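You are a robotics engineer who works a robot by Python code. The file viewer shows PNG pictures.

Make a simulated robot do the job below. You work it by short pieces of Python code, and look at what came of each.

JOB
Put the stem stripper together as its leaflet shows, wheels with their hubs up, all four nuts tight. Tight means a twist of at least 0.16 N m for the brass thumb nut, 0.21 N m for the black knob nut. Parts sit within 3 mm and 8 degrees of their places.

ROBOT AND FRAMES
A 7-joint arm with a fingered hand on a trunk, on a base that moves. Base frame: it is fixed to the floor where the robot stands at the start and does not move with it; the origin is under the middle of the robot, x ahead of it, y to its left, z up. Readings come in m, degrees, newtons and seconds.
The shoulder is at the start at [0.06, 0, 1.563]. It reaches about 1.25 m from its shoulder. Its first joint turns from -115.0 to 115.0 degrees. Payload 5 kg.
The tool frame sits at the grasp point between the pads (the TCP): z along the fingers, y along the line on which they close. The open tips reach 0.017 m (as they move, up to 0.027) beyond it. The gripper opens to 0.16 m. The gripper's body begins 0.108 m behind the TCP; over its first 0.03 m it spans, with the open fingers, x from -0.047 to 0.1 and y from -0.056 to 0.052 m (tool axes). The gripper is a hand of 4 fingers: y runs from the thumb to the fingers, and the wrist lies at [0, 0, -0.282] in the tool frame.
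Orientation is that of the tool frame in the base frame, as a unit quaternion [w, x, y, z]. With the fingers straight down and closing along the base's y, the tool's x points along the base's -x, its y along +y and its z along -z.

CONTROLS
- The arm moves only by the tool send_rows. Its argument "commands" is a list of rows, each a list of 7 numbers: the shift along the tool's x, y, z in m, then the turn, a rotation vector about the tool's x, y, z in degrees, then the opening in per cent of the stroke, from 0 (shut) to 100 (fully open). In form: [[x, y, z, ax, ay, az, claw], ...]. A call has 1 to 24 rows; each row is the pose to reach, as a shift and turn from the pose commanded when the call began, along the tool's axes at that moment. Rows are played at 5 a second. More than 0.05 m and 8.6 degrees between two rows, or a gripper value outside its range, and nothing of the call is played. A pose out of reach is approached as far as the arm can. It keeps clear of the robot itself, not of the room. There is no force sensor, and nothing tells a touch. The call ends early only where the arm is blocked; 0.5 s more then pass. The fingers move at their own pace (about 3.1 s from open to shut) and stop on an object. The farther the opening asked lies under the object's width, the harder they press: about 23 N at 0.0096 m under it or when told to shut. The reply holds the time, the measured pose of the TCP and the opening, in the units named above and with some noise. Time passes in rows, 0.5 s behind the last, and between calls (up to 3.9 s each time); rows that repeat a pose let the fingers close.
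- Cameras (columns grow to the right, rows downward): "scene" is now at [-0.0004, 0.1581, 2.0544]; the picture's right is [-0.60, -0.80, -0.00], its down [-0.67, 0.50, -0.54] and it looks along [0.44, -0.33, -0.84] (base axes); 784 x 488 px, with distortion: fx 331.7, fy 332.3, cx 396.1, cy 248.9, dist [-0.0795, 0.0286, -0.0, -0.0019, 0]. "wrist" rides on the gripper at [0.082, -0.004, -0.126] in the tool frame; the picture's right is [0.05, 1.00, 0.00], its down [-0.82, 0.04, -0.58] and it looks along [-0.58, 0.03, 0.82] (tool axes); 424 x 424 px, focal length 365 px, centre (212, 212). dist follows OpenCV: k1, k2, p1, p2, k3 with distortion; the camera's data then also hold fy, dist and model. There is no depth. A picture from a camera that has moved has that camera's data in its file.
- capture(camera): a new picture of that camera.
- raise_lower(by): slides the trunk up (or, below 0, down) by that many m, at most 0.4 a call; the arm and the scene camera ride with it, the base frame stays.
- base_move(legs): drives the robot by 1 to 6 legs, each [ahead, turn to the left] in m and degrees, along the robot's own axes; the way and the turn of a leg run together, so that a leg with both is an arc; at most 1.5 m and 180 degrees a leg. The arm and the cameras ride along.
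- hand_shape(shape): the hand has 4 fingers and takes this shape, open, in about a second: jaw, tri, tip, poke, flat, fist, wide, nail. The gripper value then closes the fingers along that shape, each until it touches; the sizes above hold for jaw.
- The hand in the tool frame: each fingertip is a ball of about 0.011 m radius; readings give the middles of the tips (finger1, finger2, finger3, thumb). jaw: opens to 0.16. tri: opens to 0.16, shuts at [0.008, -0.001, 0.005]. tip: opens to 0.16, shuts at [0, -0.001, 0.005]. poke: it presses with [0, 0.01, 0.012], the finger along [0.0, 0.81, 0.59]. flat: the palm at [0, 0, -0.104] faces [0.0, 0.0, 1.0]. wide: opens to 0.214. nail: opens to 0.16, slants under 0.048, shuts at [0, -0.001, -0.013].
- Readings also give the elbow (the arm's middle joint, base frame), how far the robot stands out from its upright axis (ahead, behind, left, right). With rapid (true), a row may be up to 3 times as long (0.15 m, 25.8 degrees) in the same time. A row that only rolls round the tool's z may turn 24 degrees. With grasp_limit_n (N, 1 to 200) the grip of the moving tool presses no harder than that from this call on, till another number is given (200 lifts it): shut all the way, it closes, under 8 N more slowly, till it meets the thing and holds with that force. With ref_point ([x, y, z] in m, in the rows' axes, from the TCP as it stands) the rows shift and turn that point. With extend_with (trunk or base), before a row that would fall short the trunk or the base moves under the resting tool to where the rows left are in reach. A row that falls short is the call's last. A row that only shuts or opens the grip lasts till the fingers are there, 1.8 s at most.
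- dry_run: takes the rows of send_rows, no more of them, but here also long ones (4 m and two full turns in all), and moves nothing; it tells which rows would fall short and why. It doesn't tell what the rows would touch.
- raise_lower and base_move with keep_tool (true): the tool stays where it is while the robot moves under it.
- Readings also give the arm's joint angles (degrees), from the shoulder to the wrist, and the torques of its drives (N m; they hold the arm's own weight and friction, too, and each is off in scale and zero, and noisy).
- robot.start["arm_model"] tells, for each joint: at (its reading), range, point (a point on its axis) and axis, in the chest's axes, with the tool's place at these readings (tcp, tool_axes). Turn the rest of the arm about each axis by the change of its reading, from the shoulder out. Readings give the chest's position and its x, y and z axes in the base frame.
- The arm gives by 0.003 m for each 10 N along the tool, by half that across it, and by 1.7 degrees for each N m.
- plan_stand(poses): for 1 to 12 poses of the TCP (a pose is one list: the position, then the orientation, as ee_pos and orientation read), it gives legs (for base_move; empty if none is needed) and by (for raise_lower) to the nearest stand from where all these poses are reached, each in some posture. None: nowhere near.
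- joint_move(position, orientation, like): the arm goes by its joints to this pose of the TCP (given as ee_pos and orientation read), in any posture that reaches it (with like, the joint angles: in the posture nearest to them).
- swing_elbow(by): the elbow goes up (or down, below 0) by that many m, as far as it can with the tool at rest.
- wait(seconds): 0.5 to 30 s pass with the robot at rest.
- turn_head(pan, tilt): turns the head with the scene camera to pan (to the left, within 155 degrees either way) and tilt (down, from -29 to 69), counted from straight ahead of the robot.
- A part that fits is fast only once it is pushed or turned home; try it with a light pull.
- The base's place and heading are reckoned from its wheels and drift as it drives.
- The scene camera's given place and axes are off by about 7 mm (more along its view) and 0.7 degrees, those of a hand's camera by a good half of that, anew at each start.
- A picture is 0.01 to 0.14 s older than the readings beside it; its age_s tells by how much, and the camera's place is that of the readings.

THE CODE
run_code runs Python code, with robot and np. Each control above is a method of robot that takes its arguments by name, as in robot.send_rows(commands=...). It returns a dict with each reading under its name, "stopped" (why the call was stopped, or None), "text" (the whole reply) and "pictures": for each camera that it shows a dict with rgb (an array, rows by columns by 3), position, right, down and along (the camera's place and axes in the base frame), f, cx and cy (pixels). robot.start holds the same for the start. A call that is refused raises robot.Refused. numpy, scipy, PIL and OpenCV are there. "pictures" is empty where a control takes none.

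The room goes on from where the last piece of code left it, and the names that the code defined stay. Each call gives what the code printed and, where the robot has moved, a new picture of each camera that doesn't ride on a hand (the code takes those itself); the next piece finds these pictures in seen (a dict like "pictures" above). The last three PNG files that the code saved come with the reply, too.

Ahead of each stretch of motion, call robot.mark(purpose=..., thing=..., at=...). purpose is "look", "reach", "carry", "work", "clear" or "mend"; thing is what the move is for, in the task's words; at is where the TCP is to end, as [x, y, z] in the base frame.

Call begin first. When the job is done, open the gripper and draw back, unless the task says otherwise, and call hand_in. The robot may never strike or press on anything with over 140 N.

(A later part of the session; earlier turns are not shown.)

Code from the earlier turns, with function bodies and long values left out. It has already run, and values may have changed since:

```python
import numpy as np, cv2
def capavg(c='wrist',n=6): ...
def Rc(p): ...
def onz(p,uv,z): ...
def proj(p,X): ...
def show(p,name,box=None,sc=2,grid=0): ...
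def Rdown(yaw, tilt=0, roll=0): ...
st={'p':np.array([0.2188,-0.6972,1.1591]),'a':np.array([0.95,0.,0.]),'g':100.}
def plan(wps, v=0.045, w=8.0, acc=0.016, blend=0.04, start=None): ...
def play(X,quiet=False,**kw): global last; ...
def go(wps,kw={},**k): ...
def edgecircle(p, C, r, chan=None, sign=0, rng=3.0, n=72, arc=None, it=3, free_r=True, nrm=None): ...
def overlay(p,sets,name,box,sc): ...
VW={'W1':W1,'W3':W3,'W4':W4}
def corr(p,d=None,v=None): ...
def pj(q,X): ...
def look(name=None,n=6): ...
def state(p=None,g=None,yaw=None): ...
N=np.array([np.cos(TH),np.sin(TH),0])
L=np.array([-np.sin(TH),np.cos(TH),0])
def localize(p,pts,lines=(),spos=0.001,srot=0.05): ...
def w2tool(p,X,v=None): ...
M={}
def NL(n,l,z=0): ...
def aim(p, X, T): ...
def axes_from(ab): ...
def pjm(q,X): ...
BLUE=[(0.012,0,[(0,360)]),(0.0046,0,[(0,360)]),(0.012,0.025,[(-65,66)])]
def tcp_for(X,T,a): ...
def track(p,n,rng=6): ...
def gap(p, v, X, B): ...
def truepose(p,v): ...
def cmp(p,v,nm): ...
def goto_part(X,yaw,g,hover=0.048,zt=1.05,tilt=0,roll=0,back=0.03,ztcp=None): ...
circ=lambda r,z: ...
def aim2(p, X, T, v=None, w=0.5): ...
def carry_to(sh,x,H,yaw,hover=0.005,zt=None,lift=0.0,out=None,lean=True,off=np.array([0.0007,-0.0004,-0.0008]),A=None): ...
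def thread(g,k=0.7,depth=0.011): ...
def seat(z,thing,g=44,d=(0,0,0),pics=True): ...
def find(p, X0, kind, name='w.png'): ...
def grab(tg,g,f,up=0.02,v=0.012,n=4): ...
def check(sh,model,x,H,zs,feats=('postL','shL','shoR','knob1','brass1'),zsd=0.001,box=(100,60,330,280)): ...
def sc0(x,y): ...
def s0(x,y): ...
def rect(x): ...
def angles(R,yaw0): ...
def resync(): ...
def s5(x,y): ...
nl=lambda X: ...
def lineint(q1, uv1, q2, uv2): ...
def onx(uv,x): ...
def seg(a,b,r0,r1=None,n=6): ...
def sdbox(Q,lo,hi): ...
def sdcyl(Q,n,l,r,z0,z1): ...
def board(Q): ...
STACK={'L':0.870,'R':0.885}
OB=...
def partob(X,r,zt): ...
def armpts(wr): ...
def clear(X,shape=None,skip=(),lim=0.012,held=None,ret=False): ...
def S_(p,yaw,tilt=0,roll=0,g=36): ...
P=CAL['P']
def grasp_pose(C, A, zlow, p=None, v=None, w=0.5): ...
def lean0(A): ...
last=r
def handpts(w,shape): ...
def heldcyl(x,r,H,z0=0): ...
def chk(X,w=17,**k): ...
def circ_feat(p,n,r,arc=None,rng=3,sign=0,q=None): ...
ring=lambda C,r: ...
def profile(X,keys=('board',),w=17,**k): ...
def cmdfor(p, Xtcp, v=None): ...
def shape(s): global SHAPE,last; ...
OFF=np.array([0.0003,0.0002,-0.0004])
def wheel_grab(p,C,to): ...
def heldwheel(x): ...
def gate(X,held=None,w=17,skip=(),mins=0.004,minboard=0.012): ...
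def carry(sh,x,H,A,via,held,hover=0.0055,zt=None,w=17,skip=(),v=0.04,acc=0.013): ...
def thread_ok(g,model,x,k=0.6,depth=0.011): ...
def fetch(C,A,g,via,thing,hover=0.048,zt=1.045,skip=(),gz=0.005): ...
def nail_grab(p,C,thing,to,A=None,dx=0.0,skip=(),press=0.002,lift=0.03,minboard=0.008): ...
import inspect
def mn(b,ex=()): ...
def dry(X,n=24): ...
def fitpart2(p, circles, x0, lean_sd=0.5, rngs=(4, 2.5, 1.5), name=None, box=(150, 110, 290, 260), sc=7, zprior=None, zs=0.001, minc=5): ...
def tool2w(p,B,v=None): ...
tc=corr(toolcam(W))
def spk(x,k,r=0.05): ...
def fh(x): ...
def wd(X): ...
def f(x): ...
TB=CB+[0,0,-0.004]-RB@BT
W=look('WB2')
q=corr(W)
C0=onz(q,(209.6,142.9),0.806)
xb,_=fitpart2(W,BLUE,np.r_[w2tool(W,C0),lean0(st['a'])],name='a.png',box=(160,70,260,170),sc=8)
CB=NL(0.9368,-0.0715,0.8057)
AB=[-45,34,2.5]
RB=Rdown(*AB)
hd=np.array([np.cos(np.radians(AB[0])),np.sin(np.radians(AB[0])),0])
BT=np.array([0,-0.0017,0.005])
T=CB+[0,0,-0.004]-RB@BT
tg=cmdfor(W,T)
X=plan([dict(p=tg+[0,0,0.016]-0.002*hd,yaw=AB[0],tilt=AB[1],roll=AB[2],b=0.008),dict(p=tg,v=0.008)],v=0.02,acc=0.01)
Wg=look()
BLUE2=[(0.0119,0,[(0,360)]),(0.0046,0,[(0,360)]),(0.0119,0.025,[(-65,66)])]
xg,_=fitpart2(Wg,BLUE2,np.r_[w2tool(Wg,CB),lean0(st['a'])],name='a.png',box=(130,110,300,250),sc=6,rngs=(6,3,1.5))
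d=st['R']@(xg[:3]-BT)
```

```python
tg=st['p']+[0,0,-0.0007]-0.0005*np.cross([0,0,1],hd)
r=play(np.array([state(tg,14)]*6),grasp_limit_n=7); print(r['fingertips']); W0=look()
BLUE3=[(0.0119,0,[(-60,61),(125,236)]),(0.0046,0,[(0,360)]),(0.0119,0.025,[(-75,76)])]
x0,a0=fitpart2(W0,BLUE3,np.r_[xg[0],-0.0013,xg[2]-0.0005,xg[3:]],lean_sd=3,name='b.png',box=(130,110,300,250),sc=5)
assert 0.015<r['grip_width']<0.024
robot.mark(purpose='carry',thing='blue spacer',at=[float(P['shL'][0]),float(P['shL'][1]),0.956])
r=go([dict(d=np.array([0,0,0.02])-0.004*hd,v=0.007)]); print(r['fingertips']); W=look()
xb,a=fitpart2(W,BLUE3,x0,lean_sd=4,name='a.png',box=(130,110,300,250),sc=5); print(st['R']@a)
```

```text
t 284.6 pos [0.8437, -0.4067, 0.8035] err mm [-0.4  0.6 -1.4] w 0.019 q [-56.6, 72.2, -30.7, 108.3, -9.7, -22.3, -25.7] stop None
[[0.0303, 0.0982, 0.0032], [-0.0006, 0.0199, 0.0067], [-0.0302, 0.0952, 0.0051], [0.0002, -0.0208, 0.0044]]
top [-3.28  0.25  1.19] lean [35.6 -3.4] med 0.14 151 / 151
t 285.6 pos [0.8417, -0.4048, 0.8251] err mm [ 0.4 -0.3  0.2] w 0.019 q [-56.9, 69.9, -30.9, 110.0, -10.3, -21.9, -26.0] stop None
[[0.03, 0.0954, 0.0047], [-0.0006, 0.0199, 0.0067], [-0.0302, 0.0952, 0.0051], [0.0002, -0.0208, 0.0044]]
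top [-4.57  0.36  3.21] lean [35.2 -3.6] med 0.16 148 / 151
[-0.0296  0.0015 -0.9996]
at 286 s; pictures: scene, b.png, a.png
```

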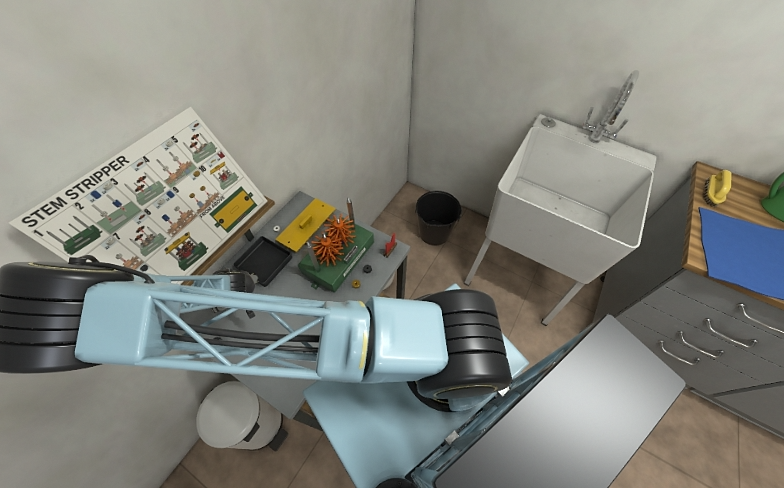

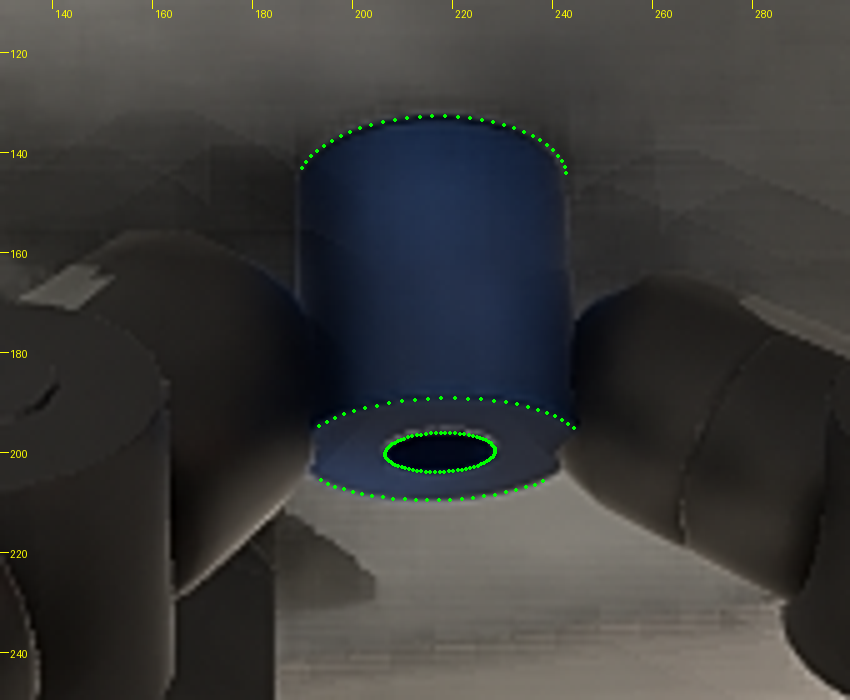

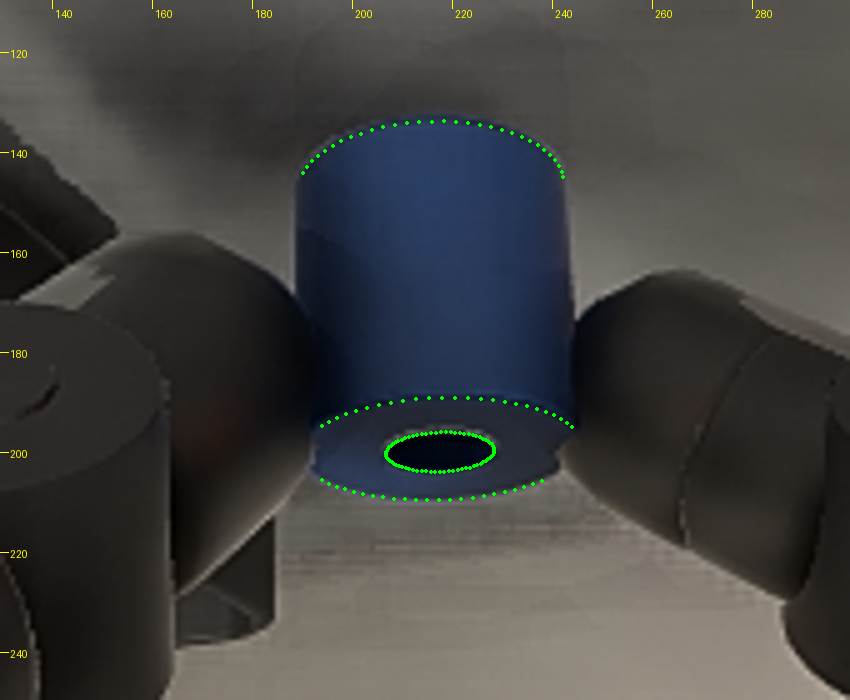

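```python
def rowedge(p,y,x,ch=(-1,0,1),h=3,ny=3):
    im=p['rgb'].astype(np.float32)@np.array(ch,np.float32); x=int(round(x)); pr=im[y-ny:y+ny+1,x-h-2:x+h+3].mean(0)
    a,b=pr[:2].mean(),pr[-2:].mean(); u=(pr-b)/(a-b); return x-h-2-0.5+u.sum()
def silw(x,r,y):
    a,e1,e2=axes_from(x[3:5]); T_=np.radians(np.arange(360)); U=[]
    for h in np.linspace(0,0.025,26):
        uv=pjm(tc,x[:3]+a*h+r*(np.cos(T_)[:,None]*e1+np.sin(T_)[:,None]*e2)); U.append(np.r_[uv[uv[:,0].argmin()],uv[uv[:,0].argmax()]])
    U=np.array(U)[::-1]; return np.interp(y,U[:,1],U[:,0]),np.interp(y,U[:,3],U[:,2])
for nm,p_,x_ in(('lifted',W,xb),('closed',W0,x0),('before',Wg,xg)):
    for y in(152,160):
        m=silw(x_,0.012,y); e_=[rowedge(p_,y,u) for u in m]; e2=[rowedge(p_,y,u,ch=(1,1,1)) for u in m]; print(nm,y,np.round(m,2),round(m[1]-m[0],2),'chroma',round(e_[1]-e_[0],2),'luma',round(e2[1]-e2[0],2),np.round(e2,2))
print(W['rgb'][152,184:194].T, W['rgb'][152,238:248].T)
```

```text
lifted 152 [188.84 242.86] 54.02 chroma 52.61 luma 53.26 [189.24 242.5 ]
lifted 160 [188.91 243.37] 54.46 chroma 53.15 luma 54.09 [189.12 243.21]
closed 152 [188.57 243.5 ] 54.93 chroma 52.67 luma 50.03 [190.6  240.63]
closed 160 [188.6  243.97] 55.37 chroma 52.99 luma 46.58 [190.62 237.21]
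before 152 [184.19 239.08] 54.89 chroma 52.75 luma 52.98 [185.79 238.78]
before 160 [184.01 239.35] 55.34 chroma 52.99 luma 50.82 [187.41 238.22]
[[82 81 81 82 87 46 32 30 26 25]
 [80 78 79 80 86 48 36 36 34 34]
 [76 74 74 76 86 56 50 53 52 52]] [[ 36  39  41  45  52  85 104 104 102 102]
 [ 47  48  48  49  53  83 101 101  99  98]
 [ 74  73  71  68  66  88  99  96  94  93]]
at 286 s; pictures: none, as the robot has not moved
```

```python
OB.pop('blue2',None)
xb=np.r_[-0.00425,0.00033,0.0027,xb[3:]]; a,_,_=axes_from(xb[3:]); held=heldcyl(xb,0.012,0.025)
A=[-114,35.0,3.3]; print(Rdown(*A)@a)
t=tcp_for(P['shL']+[0,0,0.0065],xb[:3]+a*0.025,A)-OFF
via=[dict(p=st['p']-0.10*hd+[0,0,0.03],b=0.05),dict(p=NL(0.71,-0.06,0.94),yaw=-72,b=0.06),dict(p=NL(0.685,-0.20,1.04),yaw=-102,b=0.05),dict(p=NL(0.675,-0.285,1.04),yaw=-110,b=0.03)]
X=plan(via+[dict(p=np.r_[t[:2],1.03],yaw=A[0],tilt=A[1],roll=A[2],b=0.012),dict(p=t+[0,0,0.010],v=0.02,b=0.004),dict(p=t,v=0.008)],v=0.04,acc=0.012)
print(wd(X).round(3)); chk(X,w=19,held=held,lim=0.03); profile(X,w=19,held=held); dry(np.vstack([X,[S_(t-[0,0,0.05],*A)]]))
clear(np.array([S_(t-[0,0,dz],*A,34) for dz in (0,0.02,0.035,0.049)]),skip=('stackL','shL'),lim=0.03)
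```

```text
[-0.0035  0.0066 -1.    ]
[0.614 0.595 0.567 0.534 0.505 0.479 0.455 0.437 0.427 0.425 0.426 0.429 0.434 0.442 0.474 0.501 0.512 0.513 0.515]
19 clear: shL-held 8@18, board-f1 20@15, table-f1 21@0, tray-th 25@0
board [36, 49, 58, 69, 83, 90, 87, 78, 64, 49, 41, 44, 49, 51, 35, 20, 22, 29, 34]
every row is in reach
fingertips at the last pose, as now bent (base frame): [[0.662, -0.582, 0.937], [0.583, -0.574, 0.949], [0.641, -0.626, 0.971], [0.546, -0.557, 0.948]]
clear: stackR-f2 23@3, postL-palm 23@3, board-f1 34@0
at 286 s; pictures: scene
```

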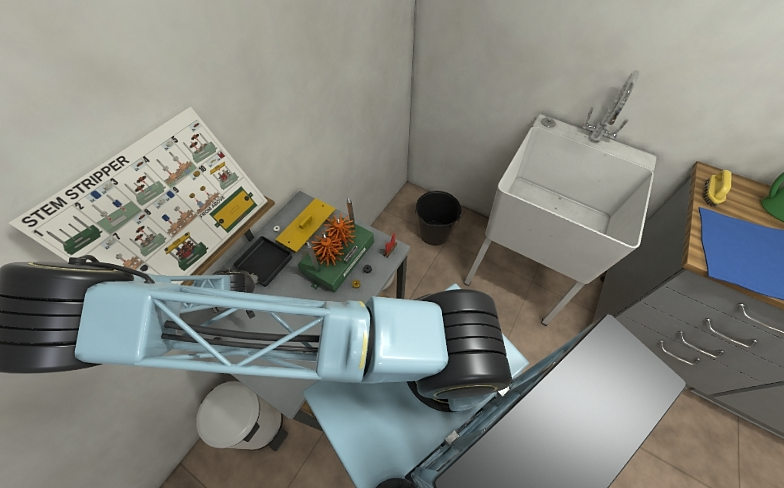

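```python
play(X); W=look('WBp'); q=corr(W)
overlay(W,[(proj(q,[P[k] for k in('shL','shR','postR','shoR','postL','shoL')]),(255,0,0))],'w.png',(0,0,424,424),2.5)
xb2,_=fitpart2(W,BLUE3,xb,lean_sd=2,name='a.png',box=(130,60,300,250),sc=5)
```

```text
t 289.9 pos [0.5644, -0.5629, 1.0017] err mm [-0.9 -0.3 -2. ] w 0.0197 q [-56.0, 55.1, -48.5, 126.2, 16.8, 9.7, -11.8] stop None
top [-3.37 -0.1   1.19] lean [34.8 -2.7] med 0.22 150 / 151
at 290 s; pictures: scene, w.png, a.png
```

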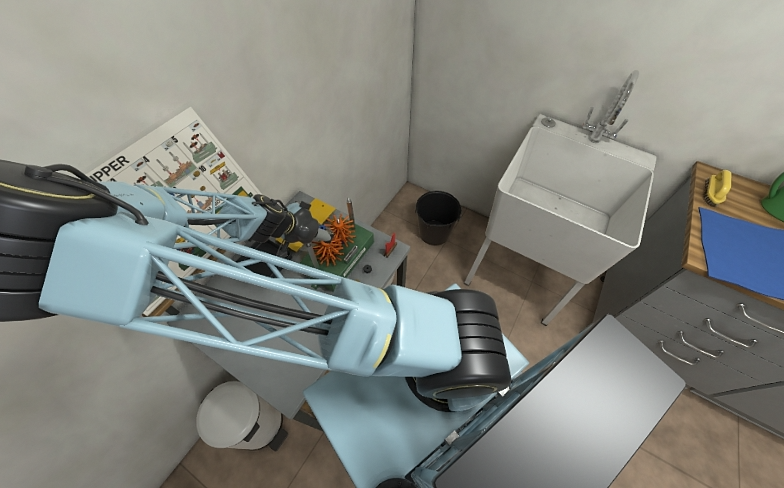

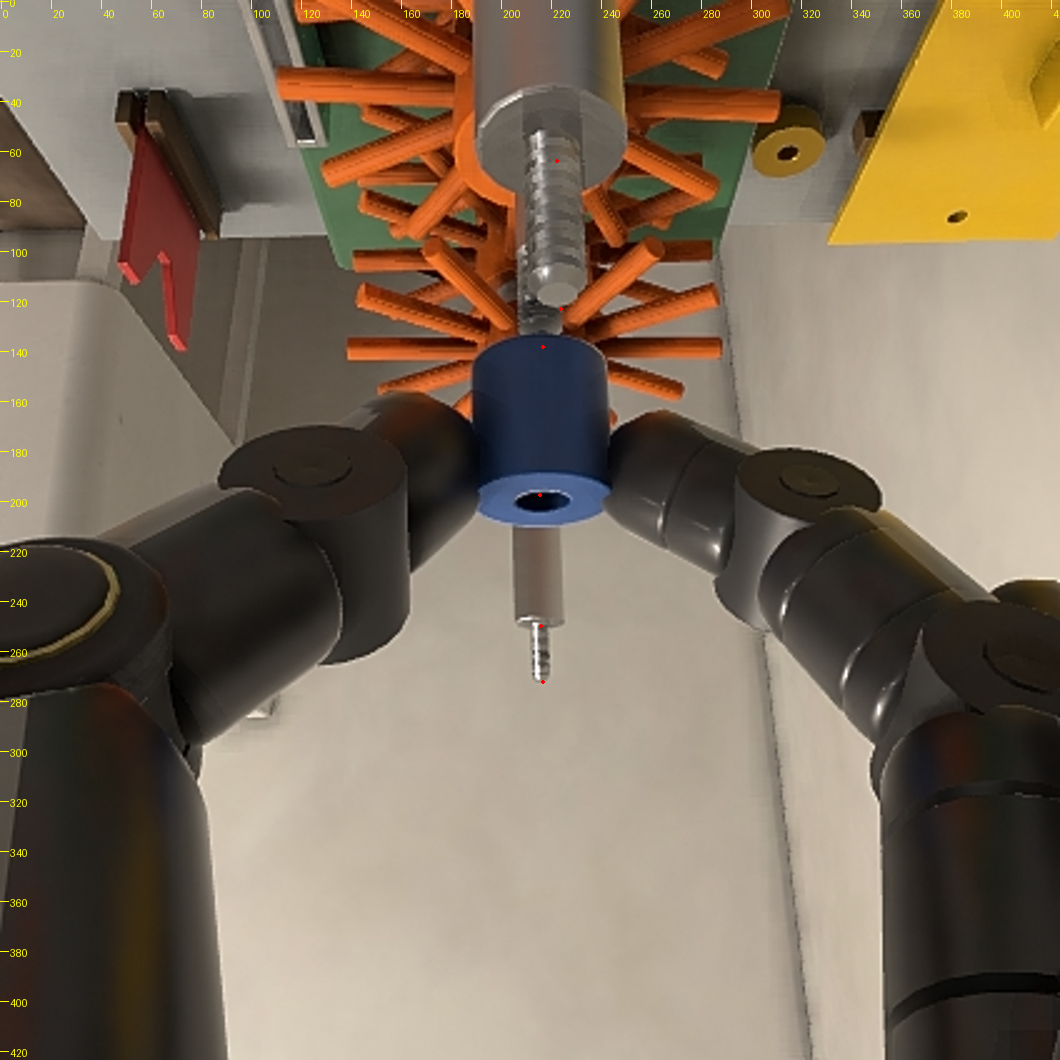

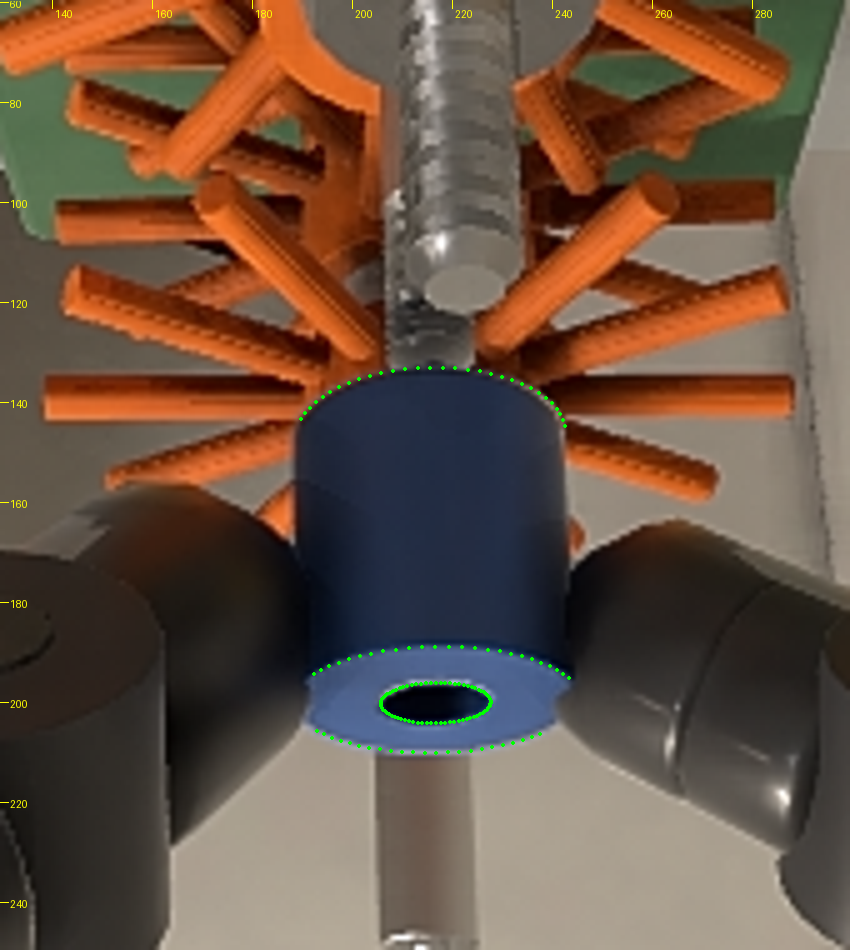

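```python
e1_=edgecircle(q,onz(q,(222.6,116.8),P['postL'][2]),0.0018,sign=0,rng=2); e2_=edgecircle(q,onz(q,(220.5,55),P['shoL'][2]),0.008,sign=0,rng=3)
e3_=edgecircle(q,onz(q,(315,61),0.7955),0.0035,sign=1,rng=2); e4_=edgecircle(q,onz(q,(382.5,86),0.798),0.0035,sign=1,rng=2)
for e_ in(e1_,e2_,e3_,e4_): print(e_['uv'],round(e_['r']*1000,2),e_['n'],nl(e_['C']))
overlay(W,[(e_['e'],(0,255,0)) for e_ in(e1_,e2_)],'a.png',(180,25,265,135),8); show(W,'b.png',(195,235,240,280),16,5)
print({k:nl(v) for k,v in P.items()})
```

```text
[222.3981 117.5893] 1.99 50 n 0.7321 l -0.2513 z 1.0081
[220.2743  58.4653] 7.92 41 n 0.7322 l -0.2515 z 0.9899
[314.5282  60.9647] 3.92 72 n 0.8379 l -0.4696 z 0.7955
[382.4543  86.4392] 3.9 72 n 0.9230 l -0.5084 z 0.7980
{'brass1': 'n 0.6122 l -0.2960 z 0.7959', 'cBR': 'n 1.0710 l -0.5347 z 0.7803', 'cFR': 'n 0.5334 l -0.5352 z 0.7803', 'covR': 'n 0.9227 l -0.5094 z 0.7993', 'knob1': 'n 0.6108 l -0.3654 z 0.7992', 'postR': 'n 0.7324 l -0.4593 z 1.0080', 'shL': 'n 0.7325 l -0.3206 z 0.9721', 'shR': 'n 0.7324 l -0.3923 z 0.9721', 'wheelA': 'n 0.7039 l -0.1351 z 0.8007', 'white1': 'n 0.5863 l -0.2188 z 0.7913', 'white2': 'n 1.0120 l -0.3319 z 0.7913', 'postL': 'n 0.7325 l -0.2537 z 1.0081', 'shoL': 'n 0.7327 l -0.2534 z 0.9899', 'shoR': 'n 0.7324 l -0.4593 z 0.9900'}
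at 290 s; pictures: a.png, b.png
```

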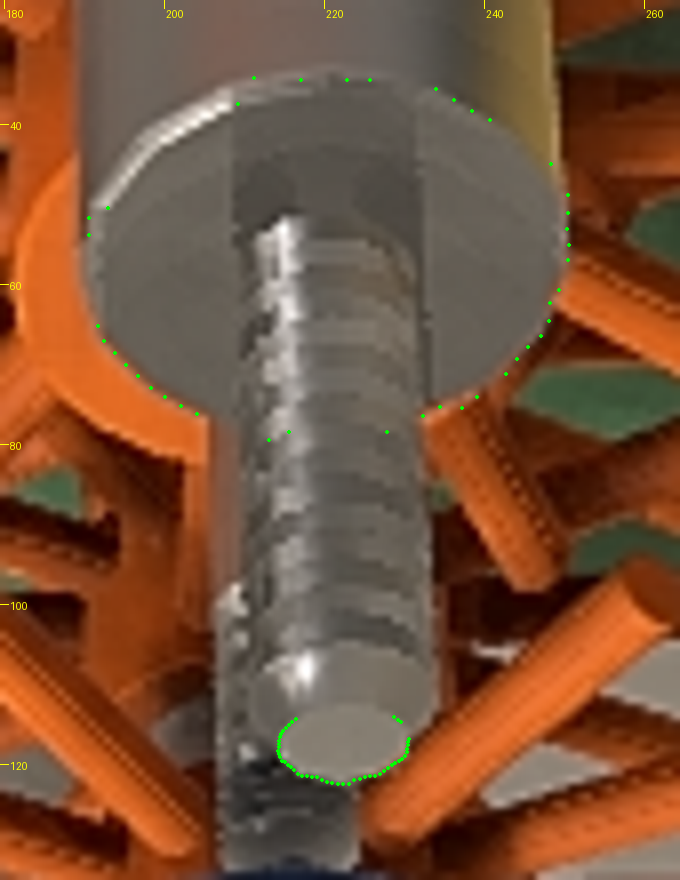

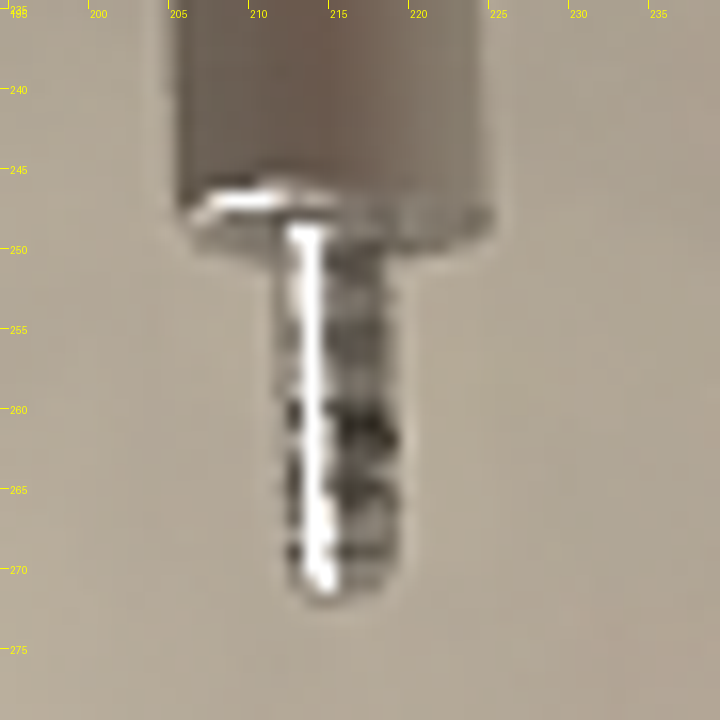

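```python
pts=[(P['postL'],e1_['uv'],0.4),(P['shoL'],e2_['uv'],0.4),(P['shoR'],np.array([215.2,248.4]),0.3),(P['postR'],np.array([215.8,271.2]),0.5),(P['covR'],e4_['uv'],0.5)]
v,res=localize(W,pts,[],spos=0.002); print((v[:3]*1000).round(1),res.round(1)); cmp(W,v,'B')
for xx in (xb,xb2):
    a,_,_=axes_from(xx[3:]); g=gap(W,v,P['shL'],xx[:3]+a*0.025); print(g@N*1000,g@L*1000)
print(proj(corr(W,v=v),[P['shL']-[0,0,0.003]]))
for y in (152,160):
    m=silw(xb2,0.012,y); print(np.round(m,2), W['rgb'][y,185:193].mean(1).round(),W['rgb'][y,239:248].mean(1).round())
```

```text
[ 0.  -1.1  0.9] [-0.8  0.4  0.7 -0.5  0.4  0.3  0.5 -0.4 -1.   0.4]
B true-cmd [-0.2  1.  -0.1] cam-true [-0.4  1.  -0.9] ee-true [-0.5 -1.5 -1.9] rot cam-cmd [ 0.02 -0.25 -0.  ]
gap mm [ 0.06 -0.81 -6.8 ]
0.3577066188776366 -0.7312866343074071
gap mm [-0.46 -2.11 -7.51]
0.3448804213457817 -2.1292212807863207
[[215.7112 129.768 ]]
[188.45 243.21] [117. 118. 122.  97.  45.  46.  44.  40.] [ 56.  59.  65.  81. 156. 138. 126. 129. 128.]
[188.36 243.59] [ 94. 107. 131. 103.  36.  34.  33.  31.] [ 51.  55.  59.  68. 116. 150. 140. 138. 139.]
at 290 s; pictures: none, as the robot has not moved
```

```python
g=0.00035*N-0.0014*L+[0,0,-0.0071]
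thread(g,0.8,0.007); W2=look()
show(np.hstack([W['rgb'][40:260,110:330],W2['rgb'][40:260,110:330]]),'w.png',None,3.4)
xb3,_=fitpart2(W2,BLUE3,xb2,lean_sd=4); print(pj(tc,xb2[:3]),pj(tc,xb3[:3]))
```

```text
t 291.6 pos [0.5652, -0.5654, 0.9878] err mm [ 0.1 -1.6 -1.8] w 0.02 q [-54.9, 56.3, -47.1, 125.7, 17.2, 8.6, -11.5] stop None
top [-3.81 -0.26  1.85] lean [34.6 -3. ] med 0.2 148 / 151
[216.6504 200.2221] [216.2133 200.2079]
at 292 s; pictures: scene, w.png
```

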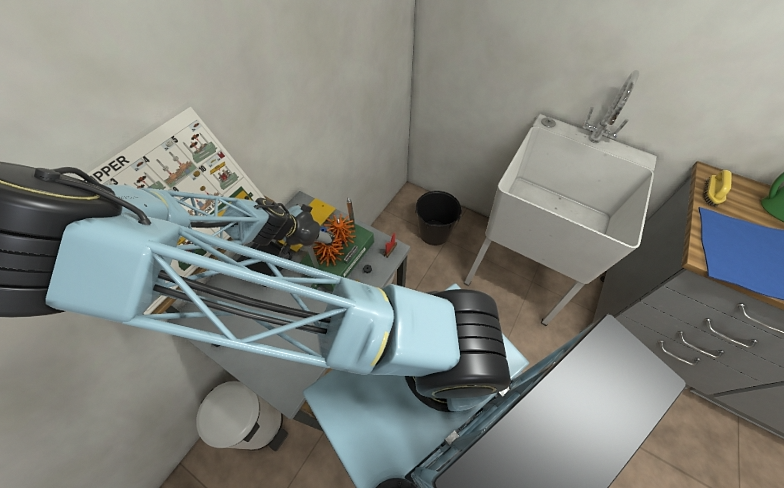

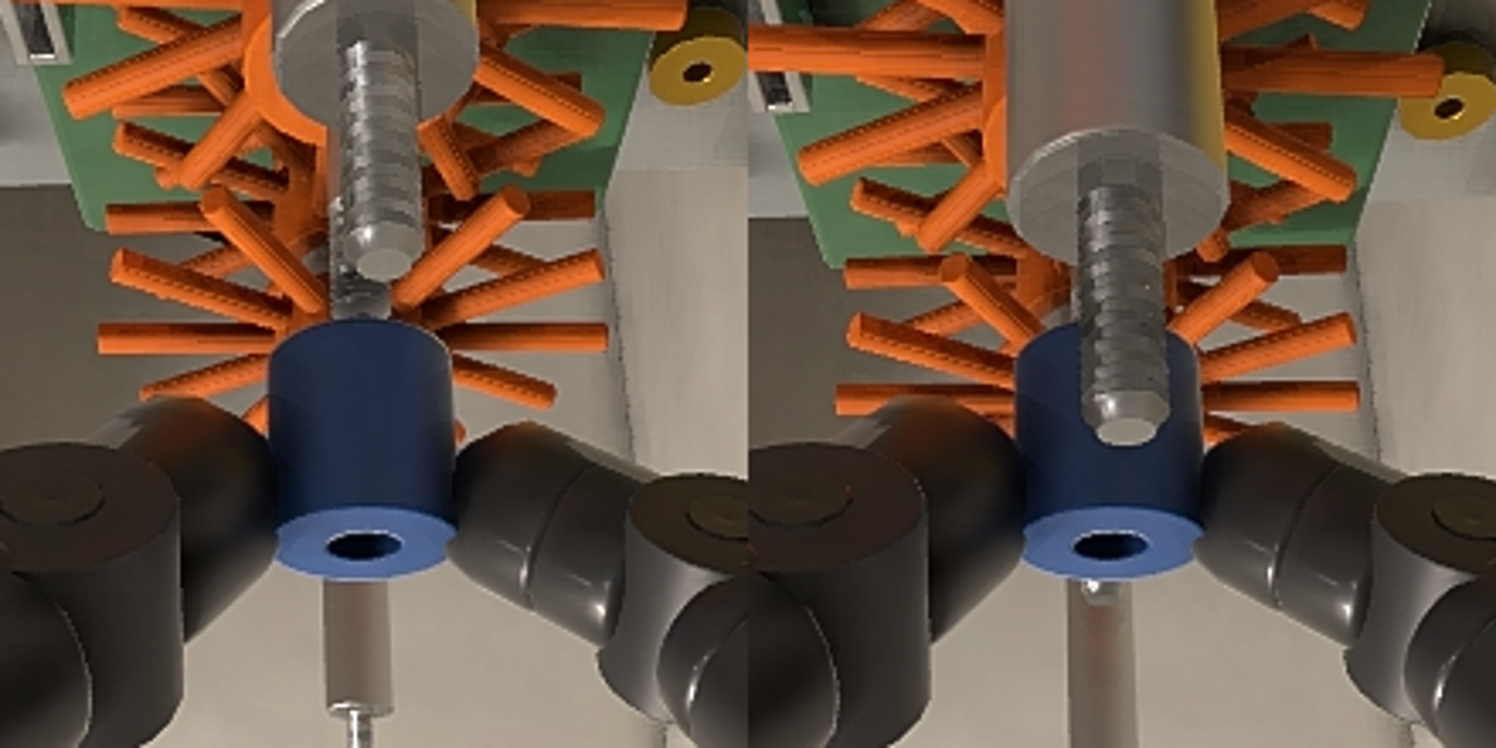

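```python
Wa,Wb=seat(0.9558,'blue spacer',g=34); STACK['L']=0.955; VW['side2']=Wb
```

```text
t 293.1 pos [0.5656, -0.5644, 0.9541] err mm [ 0.5 -0.6 -1.7] w 0.02 q [-53.3, 59.6, -44.3, 124.6, 18.3, 6.4, -10.3] stop None
t 294.9 pos [0.5656, -0.5643, 0.9542] err mm [ 0.5 -0.5 -1.6] w 0.0337 q [-53.3, 59.6, -44.3, 124.6, 18.3, 6.4, -10.3] stop None
at 295 s; pictures: scene, b.png
```

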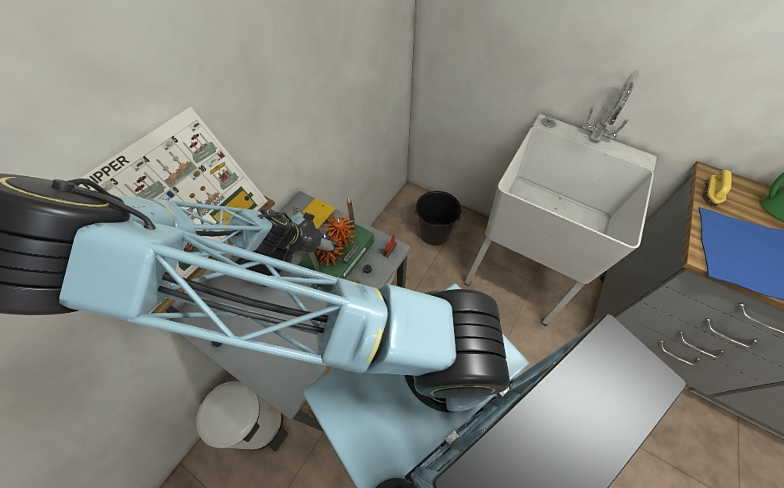

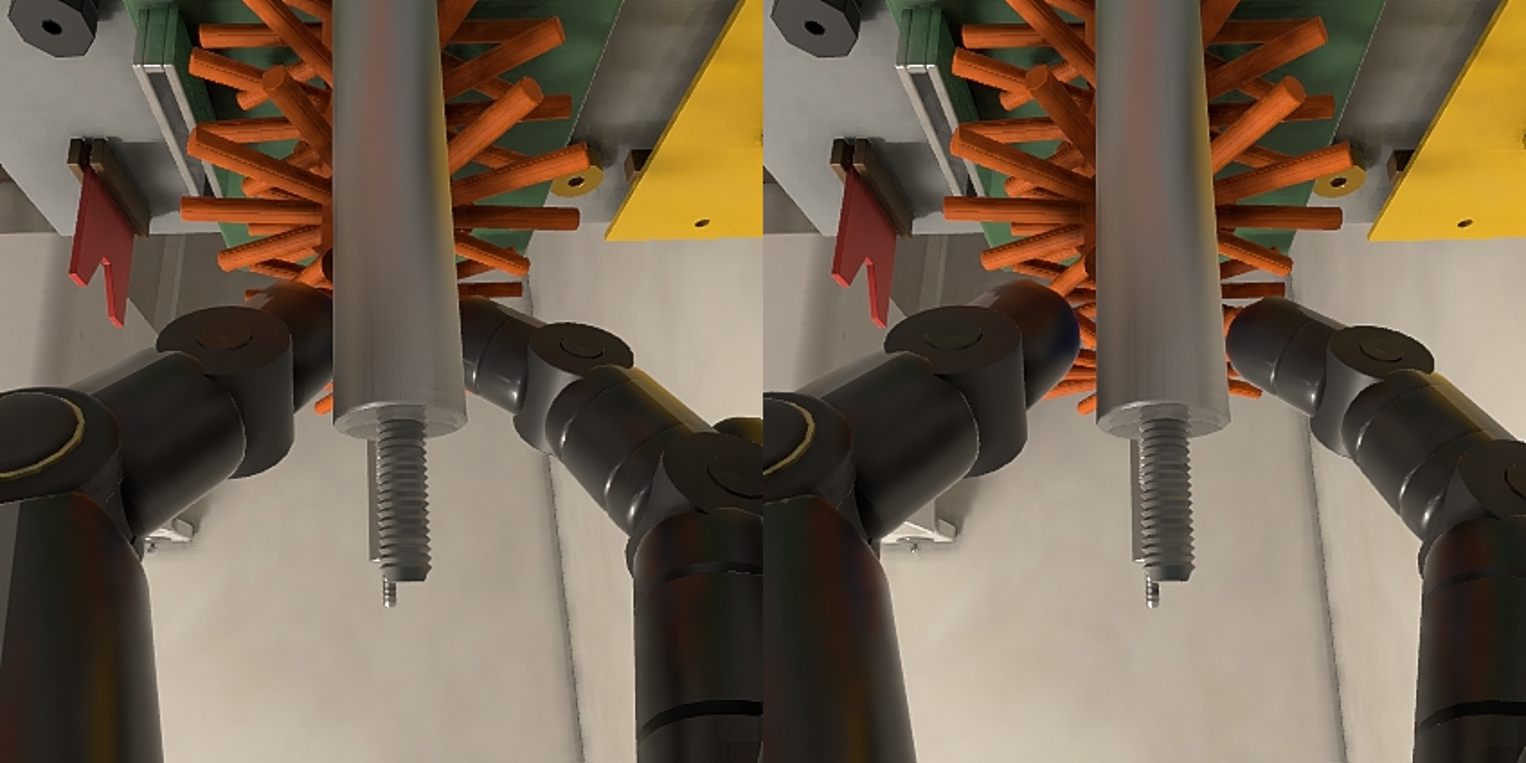

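```python
for k,p_ in VW.items():
    try:
        q_=corr(p_) if p_['rgb'].shape[1]==424 else p_
        Y=(P['white2']-q_['position'])@Rc(q_); uv=proj(q_,[P['white2']])[0]
        print(k,uv.round(),round(Y[2],3),nl(q_['position']))
    except Exception as ex: print(k,ex)
for k in('tray1','tray2','tray3','tray4','cov1','cov2','cov3','cov4'): print(k,nl(M[k]))
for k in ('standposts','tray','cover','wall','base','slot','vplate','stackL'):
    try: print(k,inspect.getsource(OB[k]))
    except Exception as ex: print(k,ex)
S=capavg('scene',12); show(S,'w.png',(220,170,420,310),6,20)
```

```text
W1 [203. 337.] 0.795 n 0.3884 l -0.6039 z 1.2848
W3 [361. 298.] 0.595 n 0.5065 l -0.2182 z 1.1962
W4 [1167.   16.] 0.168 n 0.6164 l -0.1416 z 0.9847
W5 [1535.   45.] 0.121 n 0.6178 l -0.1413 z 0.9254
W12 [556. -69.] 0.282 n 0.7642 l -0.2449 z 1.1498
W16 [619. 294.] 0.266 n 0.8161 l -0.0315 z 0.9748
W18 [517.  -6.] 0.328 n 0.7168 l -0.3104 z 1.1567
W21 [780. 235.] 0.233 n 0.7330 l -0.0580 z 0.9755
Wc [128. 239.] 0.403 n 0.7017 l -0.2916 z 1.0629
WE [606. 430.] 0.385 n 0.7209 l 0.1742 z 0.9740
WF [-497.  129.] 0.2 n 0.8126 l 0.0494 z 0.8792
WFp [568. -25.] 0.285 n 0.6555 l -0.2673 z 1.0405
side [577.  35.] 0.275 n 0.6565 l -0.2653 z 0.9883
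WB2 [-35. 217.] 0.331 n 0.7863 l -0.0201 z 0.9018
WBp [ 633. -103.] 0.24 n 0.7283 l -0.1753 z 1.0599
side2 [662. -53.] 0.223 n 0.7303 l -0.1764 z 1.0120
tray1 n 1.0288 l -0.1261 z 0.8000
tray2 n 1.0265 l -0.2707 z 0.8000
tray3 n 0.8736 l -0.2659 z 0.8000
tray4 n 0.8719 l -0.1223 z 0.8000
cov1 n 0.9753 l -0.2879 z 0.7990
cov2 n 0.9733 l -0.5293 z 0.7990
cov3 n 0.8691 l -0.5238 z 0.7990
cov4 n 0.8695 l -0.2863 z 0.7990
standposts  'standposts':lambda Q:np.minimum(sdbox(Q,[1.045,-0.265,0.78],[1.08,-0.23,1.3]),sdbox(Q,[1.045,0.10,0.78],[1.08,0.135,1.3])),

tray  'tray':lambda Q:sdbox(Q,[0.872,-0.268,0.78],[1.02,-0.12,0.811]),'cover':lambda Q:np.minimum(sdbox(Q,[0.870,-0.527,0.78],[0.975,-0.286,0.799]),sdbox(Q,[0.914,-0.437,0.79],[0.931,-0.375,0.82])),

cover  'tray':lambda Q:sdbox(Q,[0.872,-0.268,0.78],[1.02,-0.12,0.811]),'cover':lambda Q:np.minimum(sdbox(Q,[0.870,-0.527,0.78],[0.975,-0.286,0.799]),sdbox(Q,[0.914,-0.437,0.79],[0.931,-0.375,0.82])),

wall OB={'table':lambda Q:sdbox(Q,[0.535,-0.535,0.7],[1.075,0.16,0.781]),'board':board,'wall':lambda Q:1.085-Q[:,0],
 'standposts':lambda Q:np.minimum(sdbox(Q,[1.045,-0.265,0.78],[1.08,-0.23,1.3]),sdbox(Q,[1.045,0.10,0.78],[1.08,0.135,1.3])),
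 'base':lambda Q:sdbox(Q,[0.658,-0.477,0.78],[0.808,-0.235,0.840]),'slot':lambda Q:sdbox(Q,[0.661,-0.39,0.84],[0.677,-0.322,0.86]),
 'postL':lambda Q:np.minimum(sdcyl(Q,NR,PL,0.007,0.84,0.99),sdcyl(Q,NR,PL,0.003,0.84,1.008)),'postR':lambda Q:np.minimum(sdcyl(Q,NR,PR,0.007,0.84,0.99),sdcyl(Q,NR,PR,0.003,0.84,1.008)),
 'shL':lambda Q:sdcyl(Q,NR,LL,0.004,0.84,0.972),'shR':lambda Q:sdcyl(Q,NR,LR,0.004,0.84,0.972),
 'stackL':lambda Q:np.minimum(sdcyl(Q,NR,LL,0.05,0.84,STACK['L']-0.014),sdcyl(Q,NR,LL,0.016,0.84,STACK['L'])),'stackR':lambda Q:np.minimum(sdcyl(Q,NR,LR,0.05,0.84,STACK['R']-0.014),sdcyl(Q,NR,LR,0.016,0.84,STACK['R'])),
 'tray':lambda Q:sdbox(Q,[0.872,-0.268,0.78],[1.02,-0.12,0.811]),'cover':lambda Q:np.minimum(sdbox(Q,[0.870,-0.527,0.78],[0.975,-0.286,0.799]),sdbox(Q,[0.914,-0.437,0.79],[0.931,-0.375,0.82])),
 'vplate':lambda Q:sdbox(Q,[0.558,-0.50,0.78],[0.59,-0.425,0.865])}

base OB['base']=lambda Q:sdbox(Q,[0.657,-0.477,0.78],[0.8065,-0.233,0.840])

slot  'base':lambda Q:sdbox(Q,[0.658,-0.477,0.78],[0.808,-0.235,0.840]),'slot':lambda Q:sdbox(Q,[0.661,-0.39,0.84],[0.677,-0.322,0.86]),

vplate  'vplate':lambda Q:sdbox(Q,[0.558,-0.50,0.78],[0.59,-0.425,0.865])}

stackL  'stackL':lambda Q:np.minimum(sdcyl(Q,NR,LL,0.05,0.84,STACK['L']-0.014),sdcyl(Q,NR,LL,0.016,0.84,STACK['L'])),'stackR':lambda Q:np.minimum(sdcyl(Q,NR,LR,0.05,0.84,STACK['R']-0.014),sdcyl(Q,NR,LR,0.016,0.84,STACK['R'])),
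at 295 s; pictures: w.png
```

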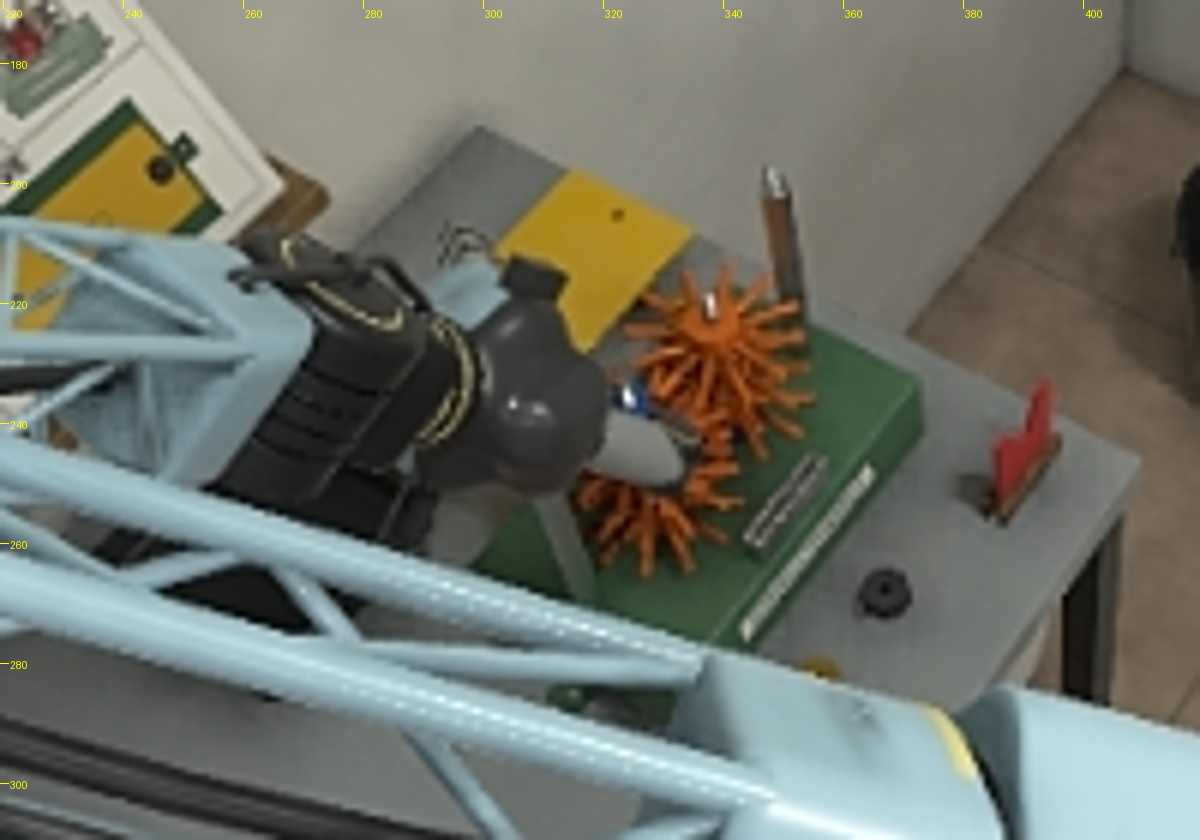

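```python
show(VW['Wc'],'a.png',None,2.4,20); show(VW['W3'],'b.png',(212,180,424,424),4,20); show(VW['W1'],'w.png',(100,230,320,424),4.5,20)
```

```text
at 295 s; pictures: a.png, b.png, w.png
```

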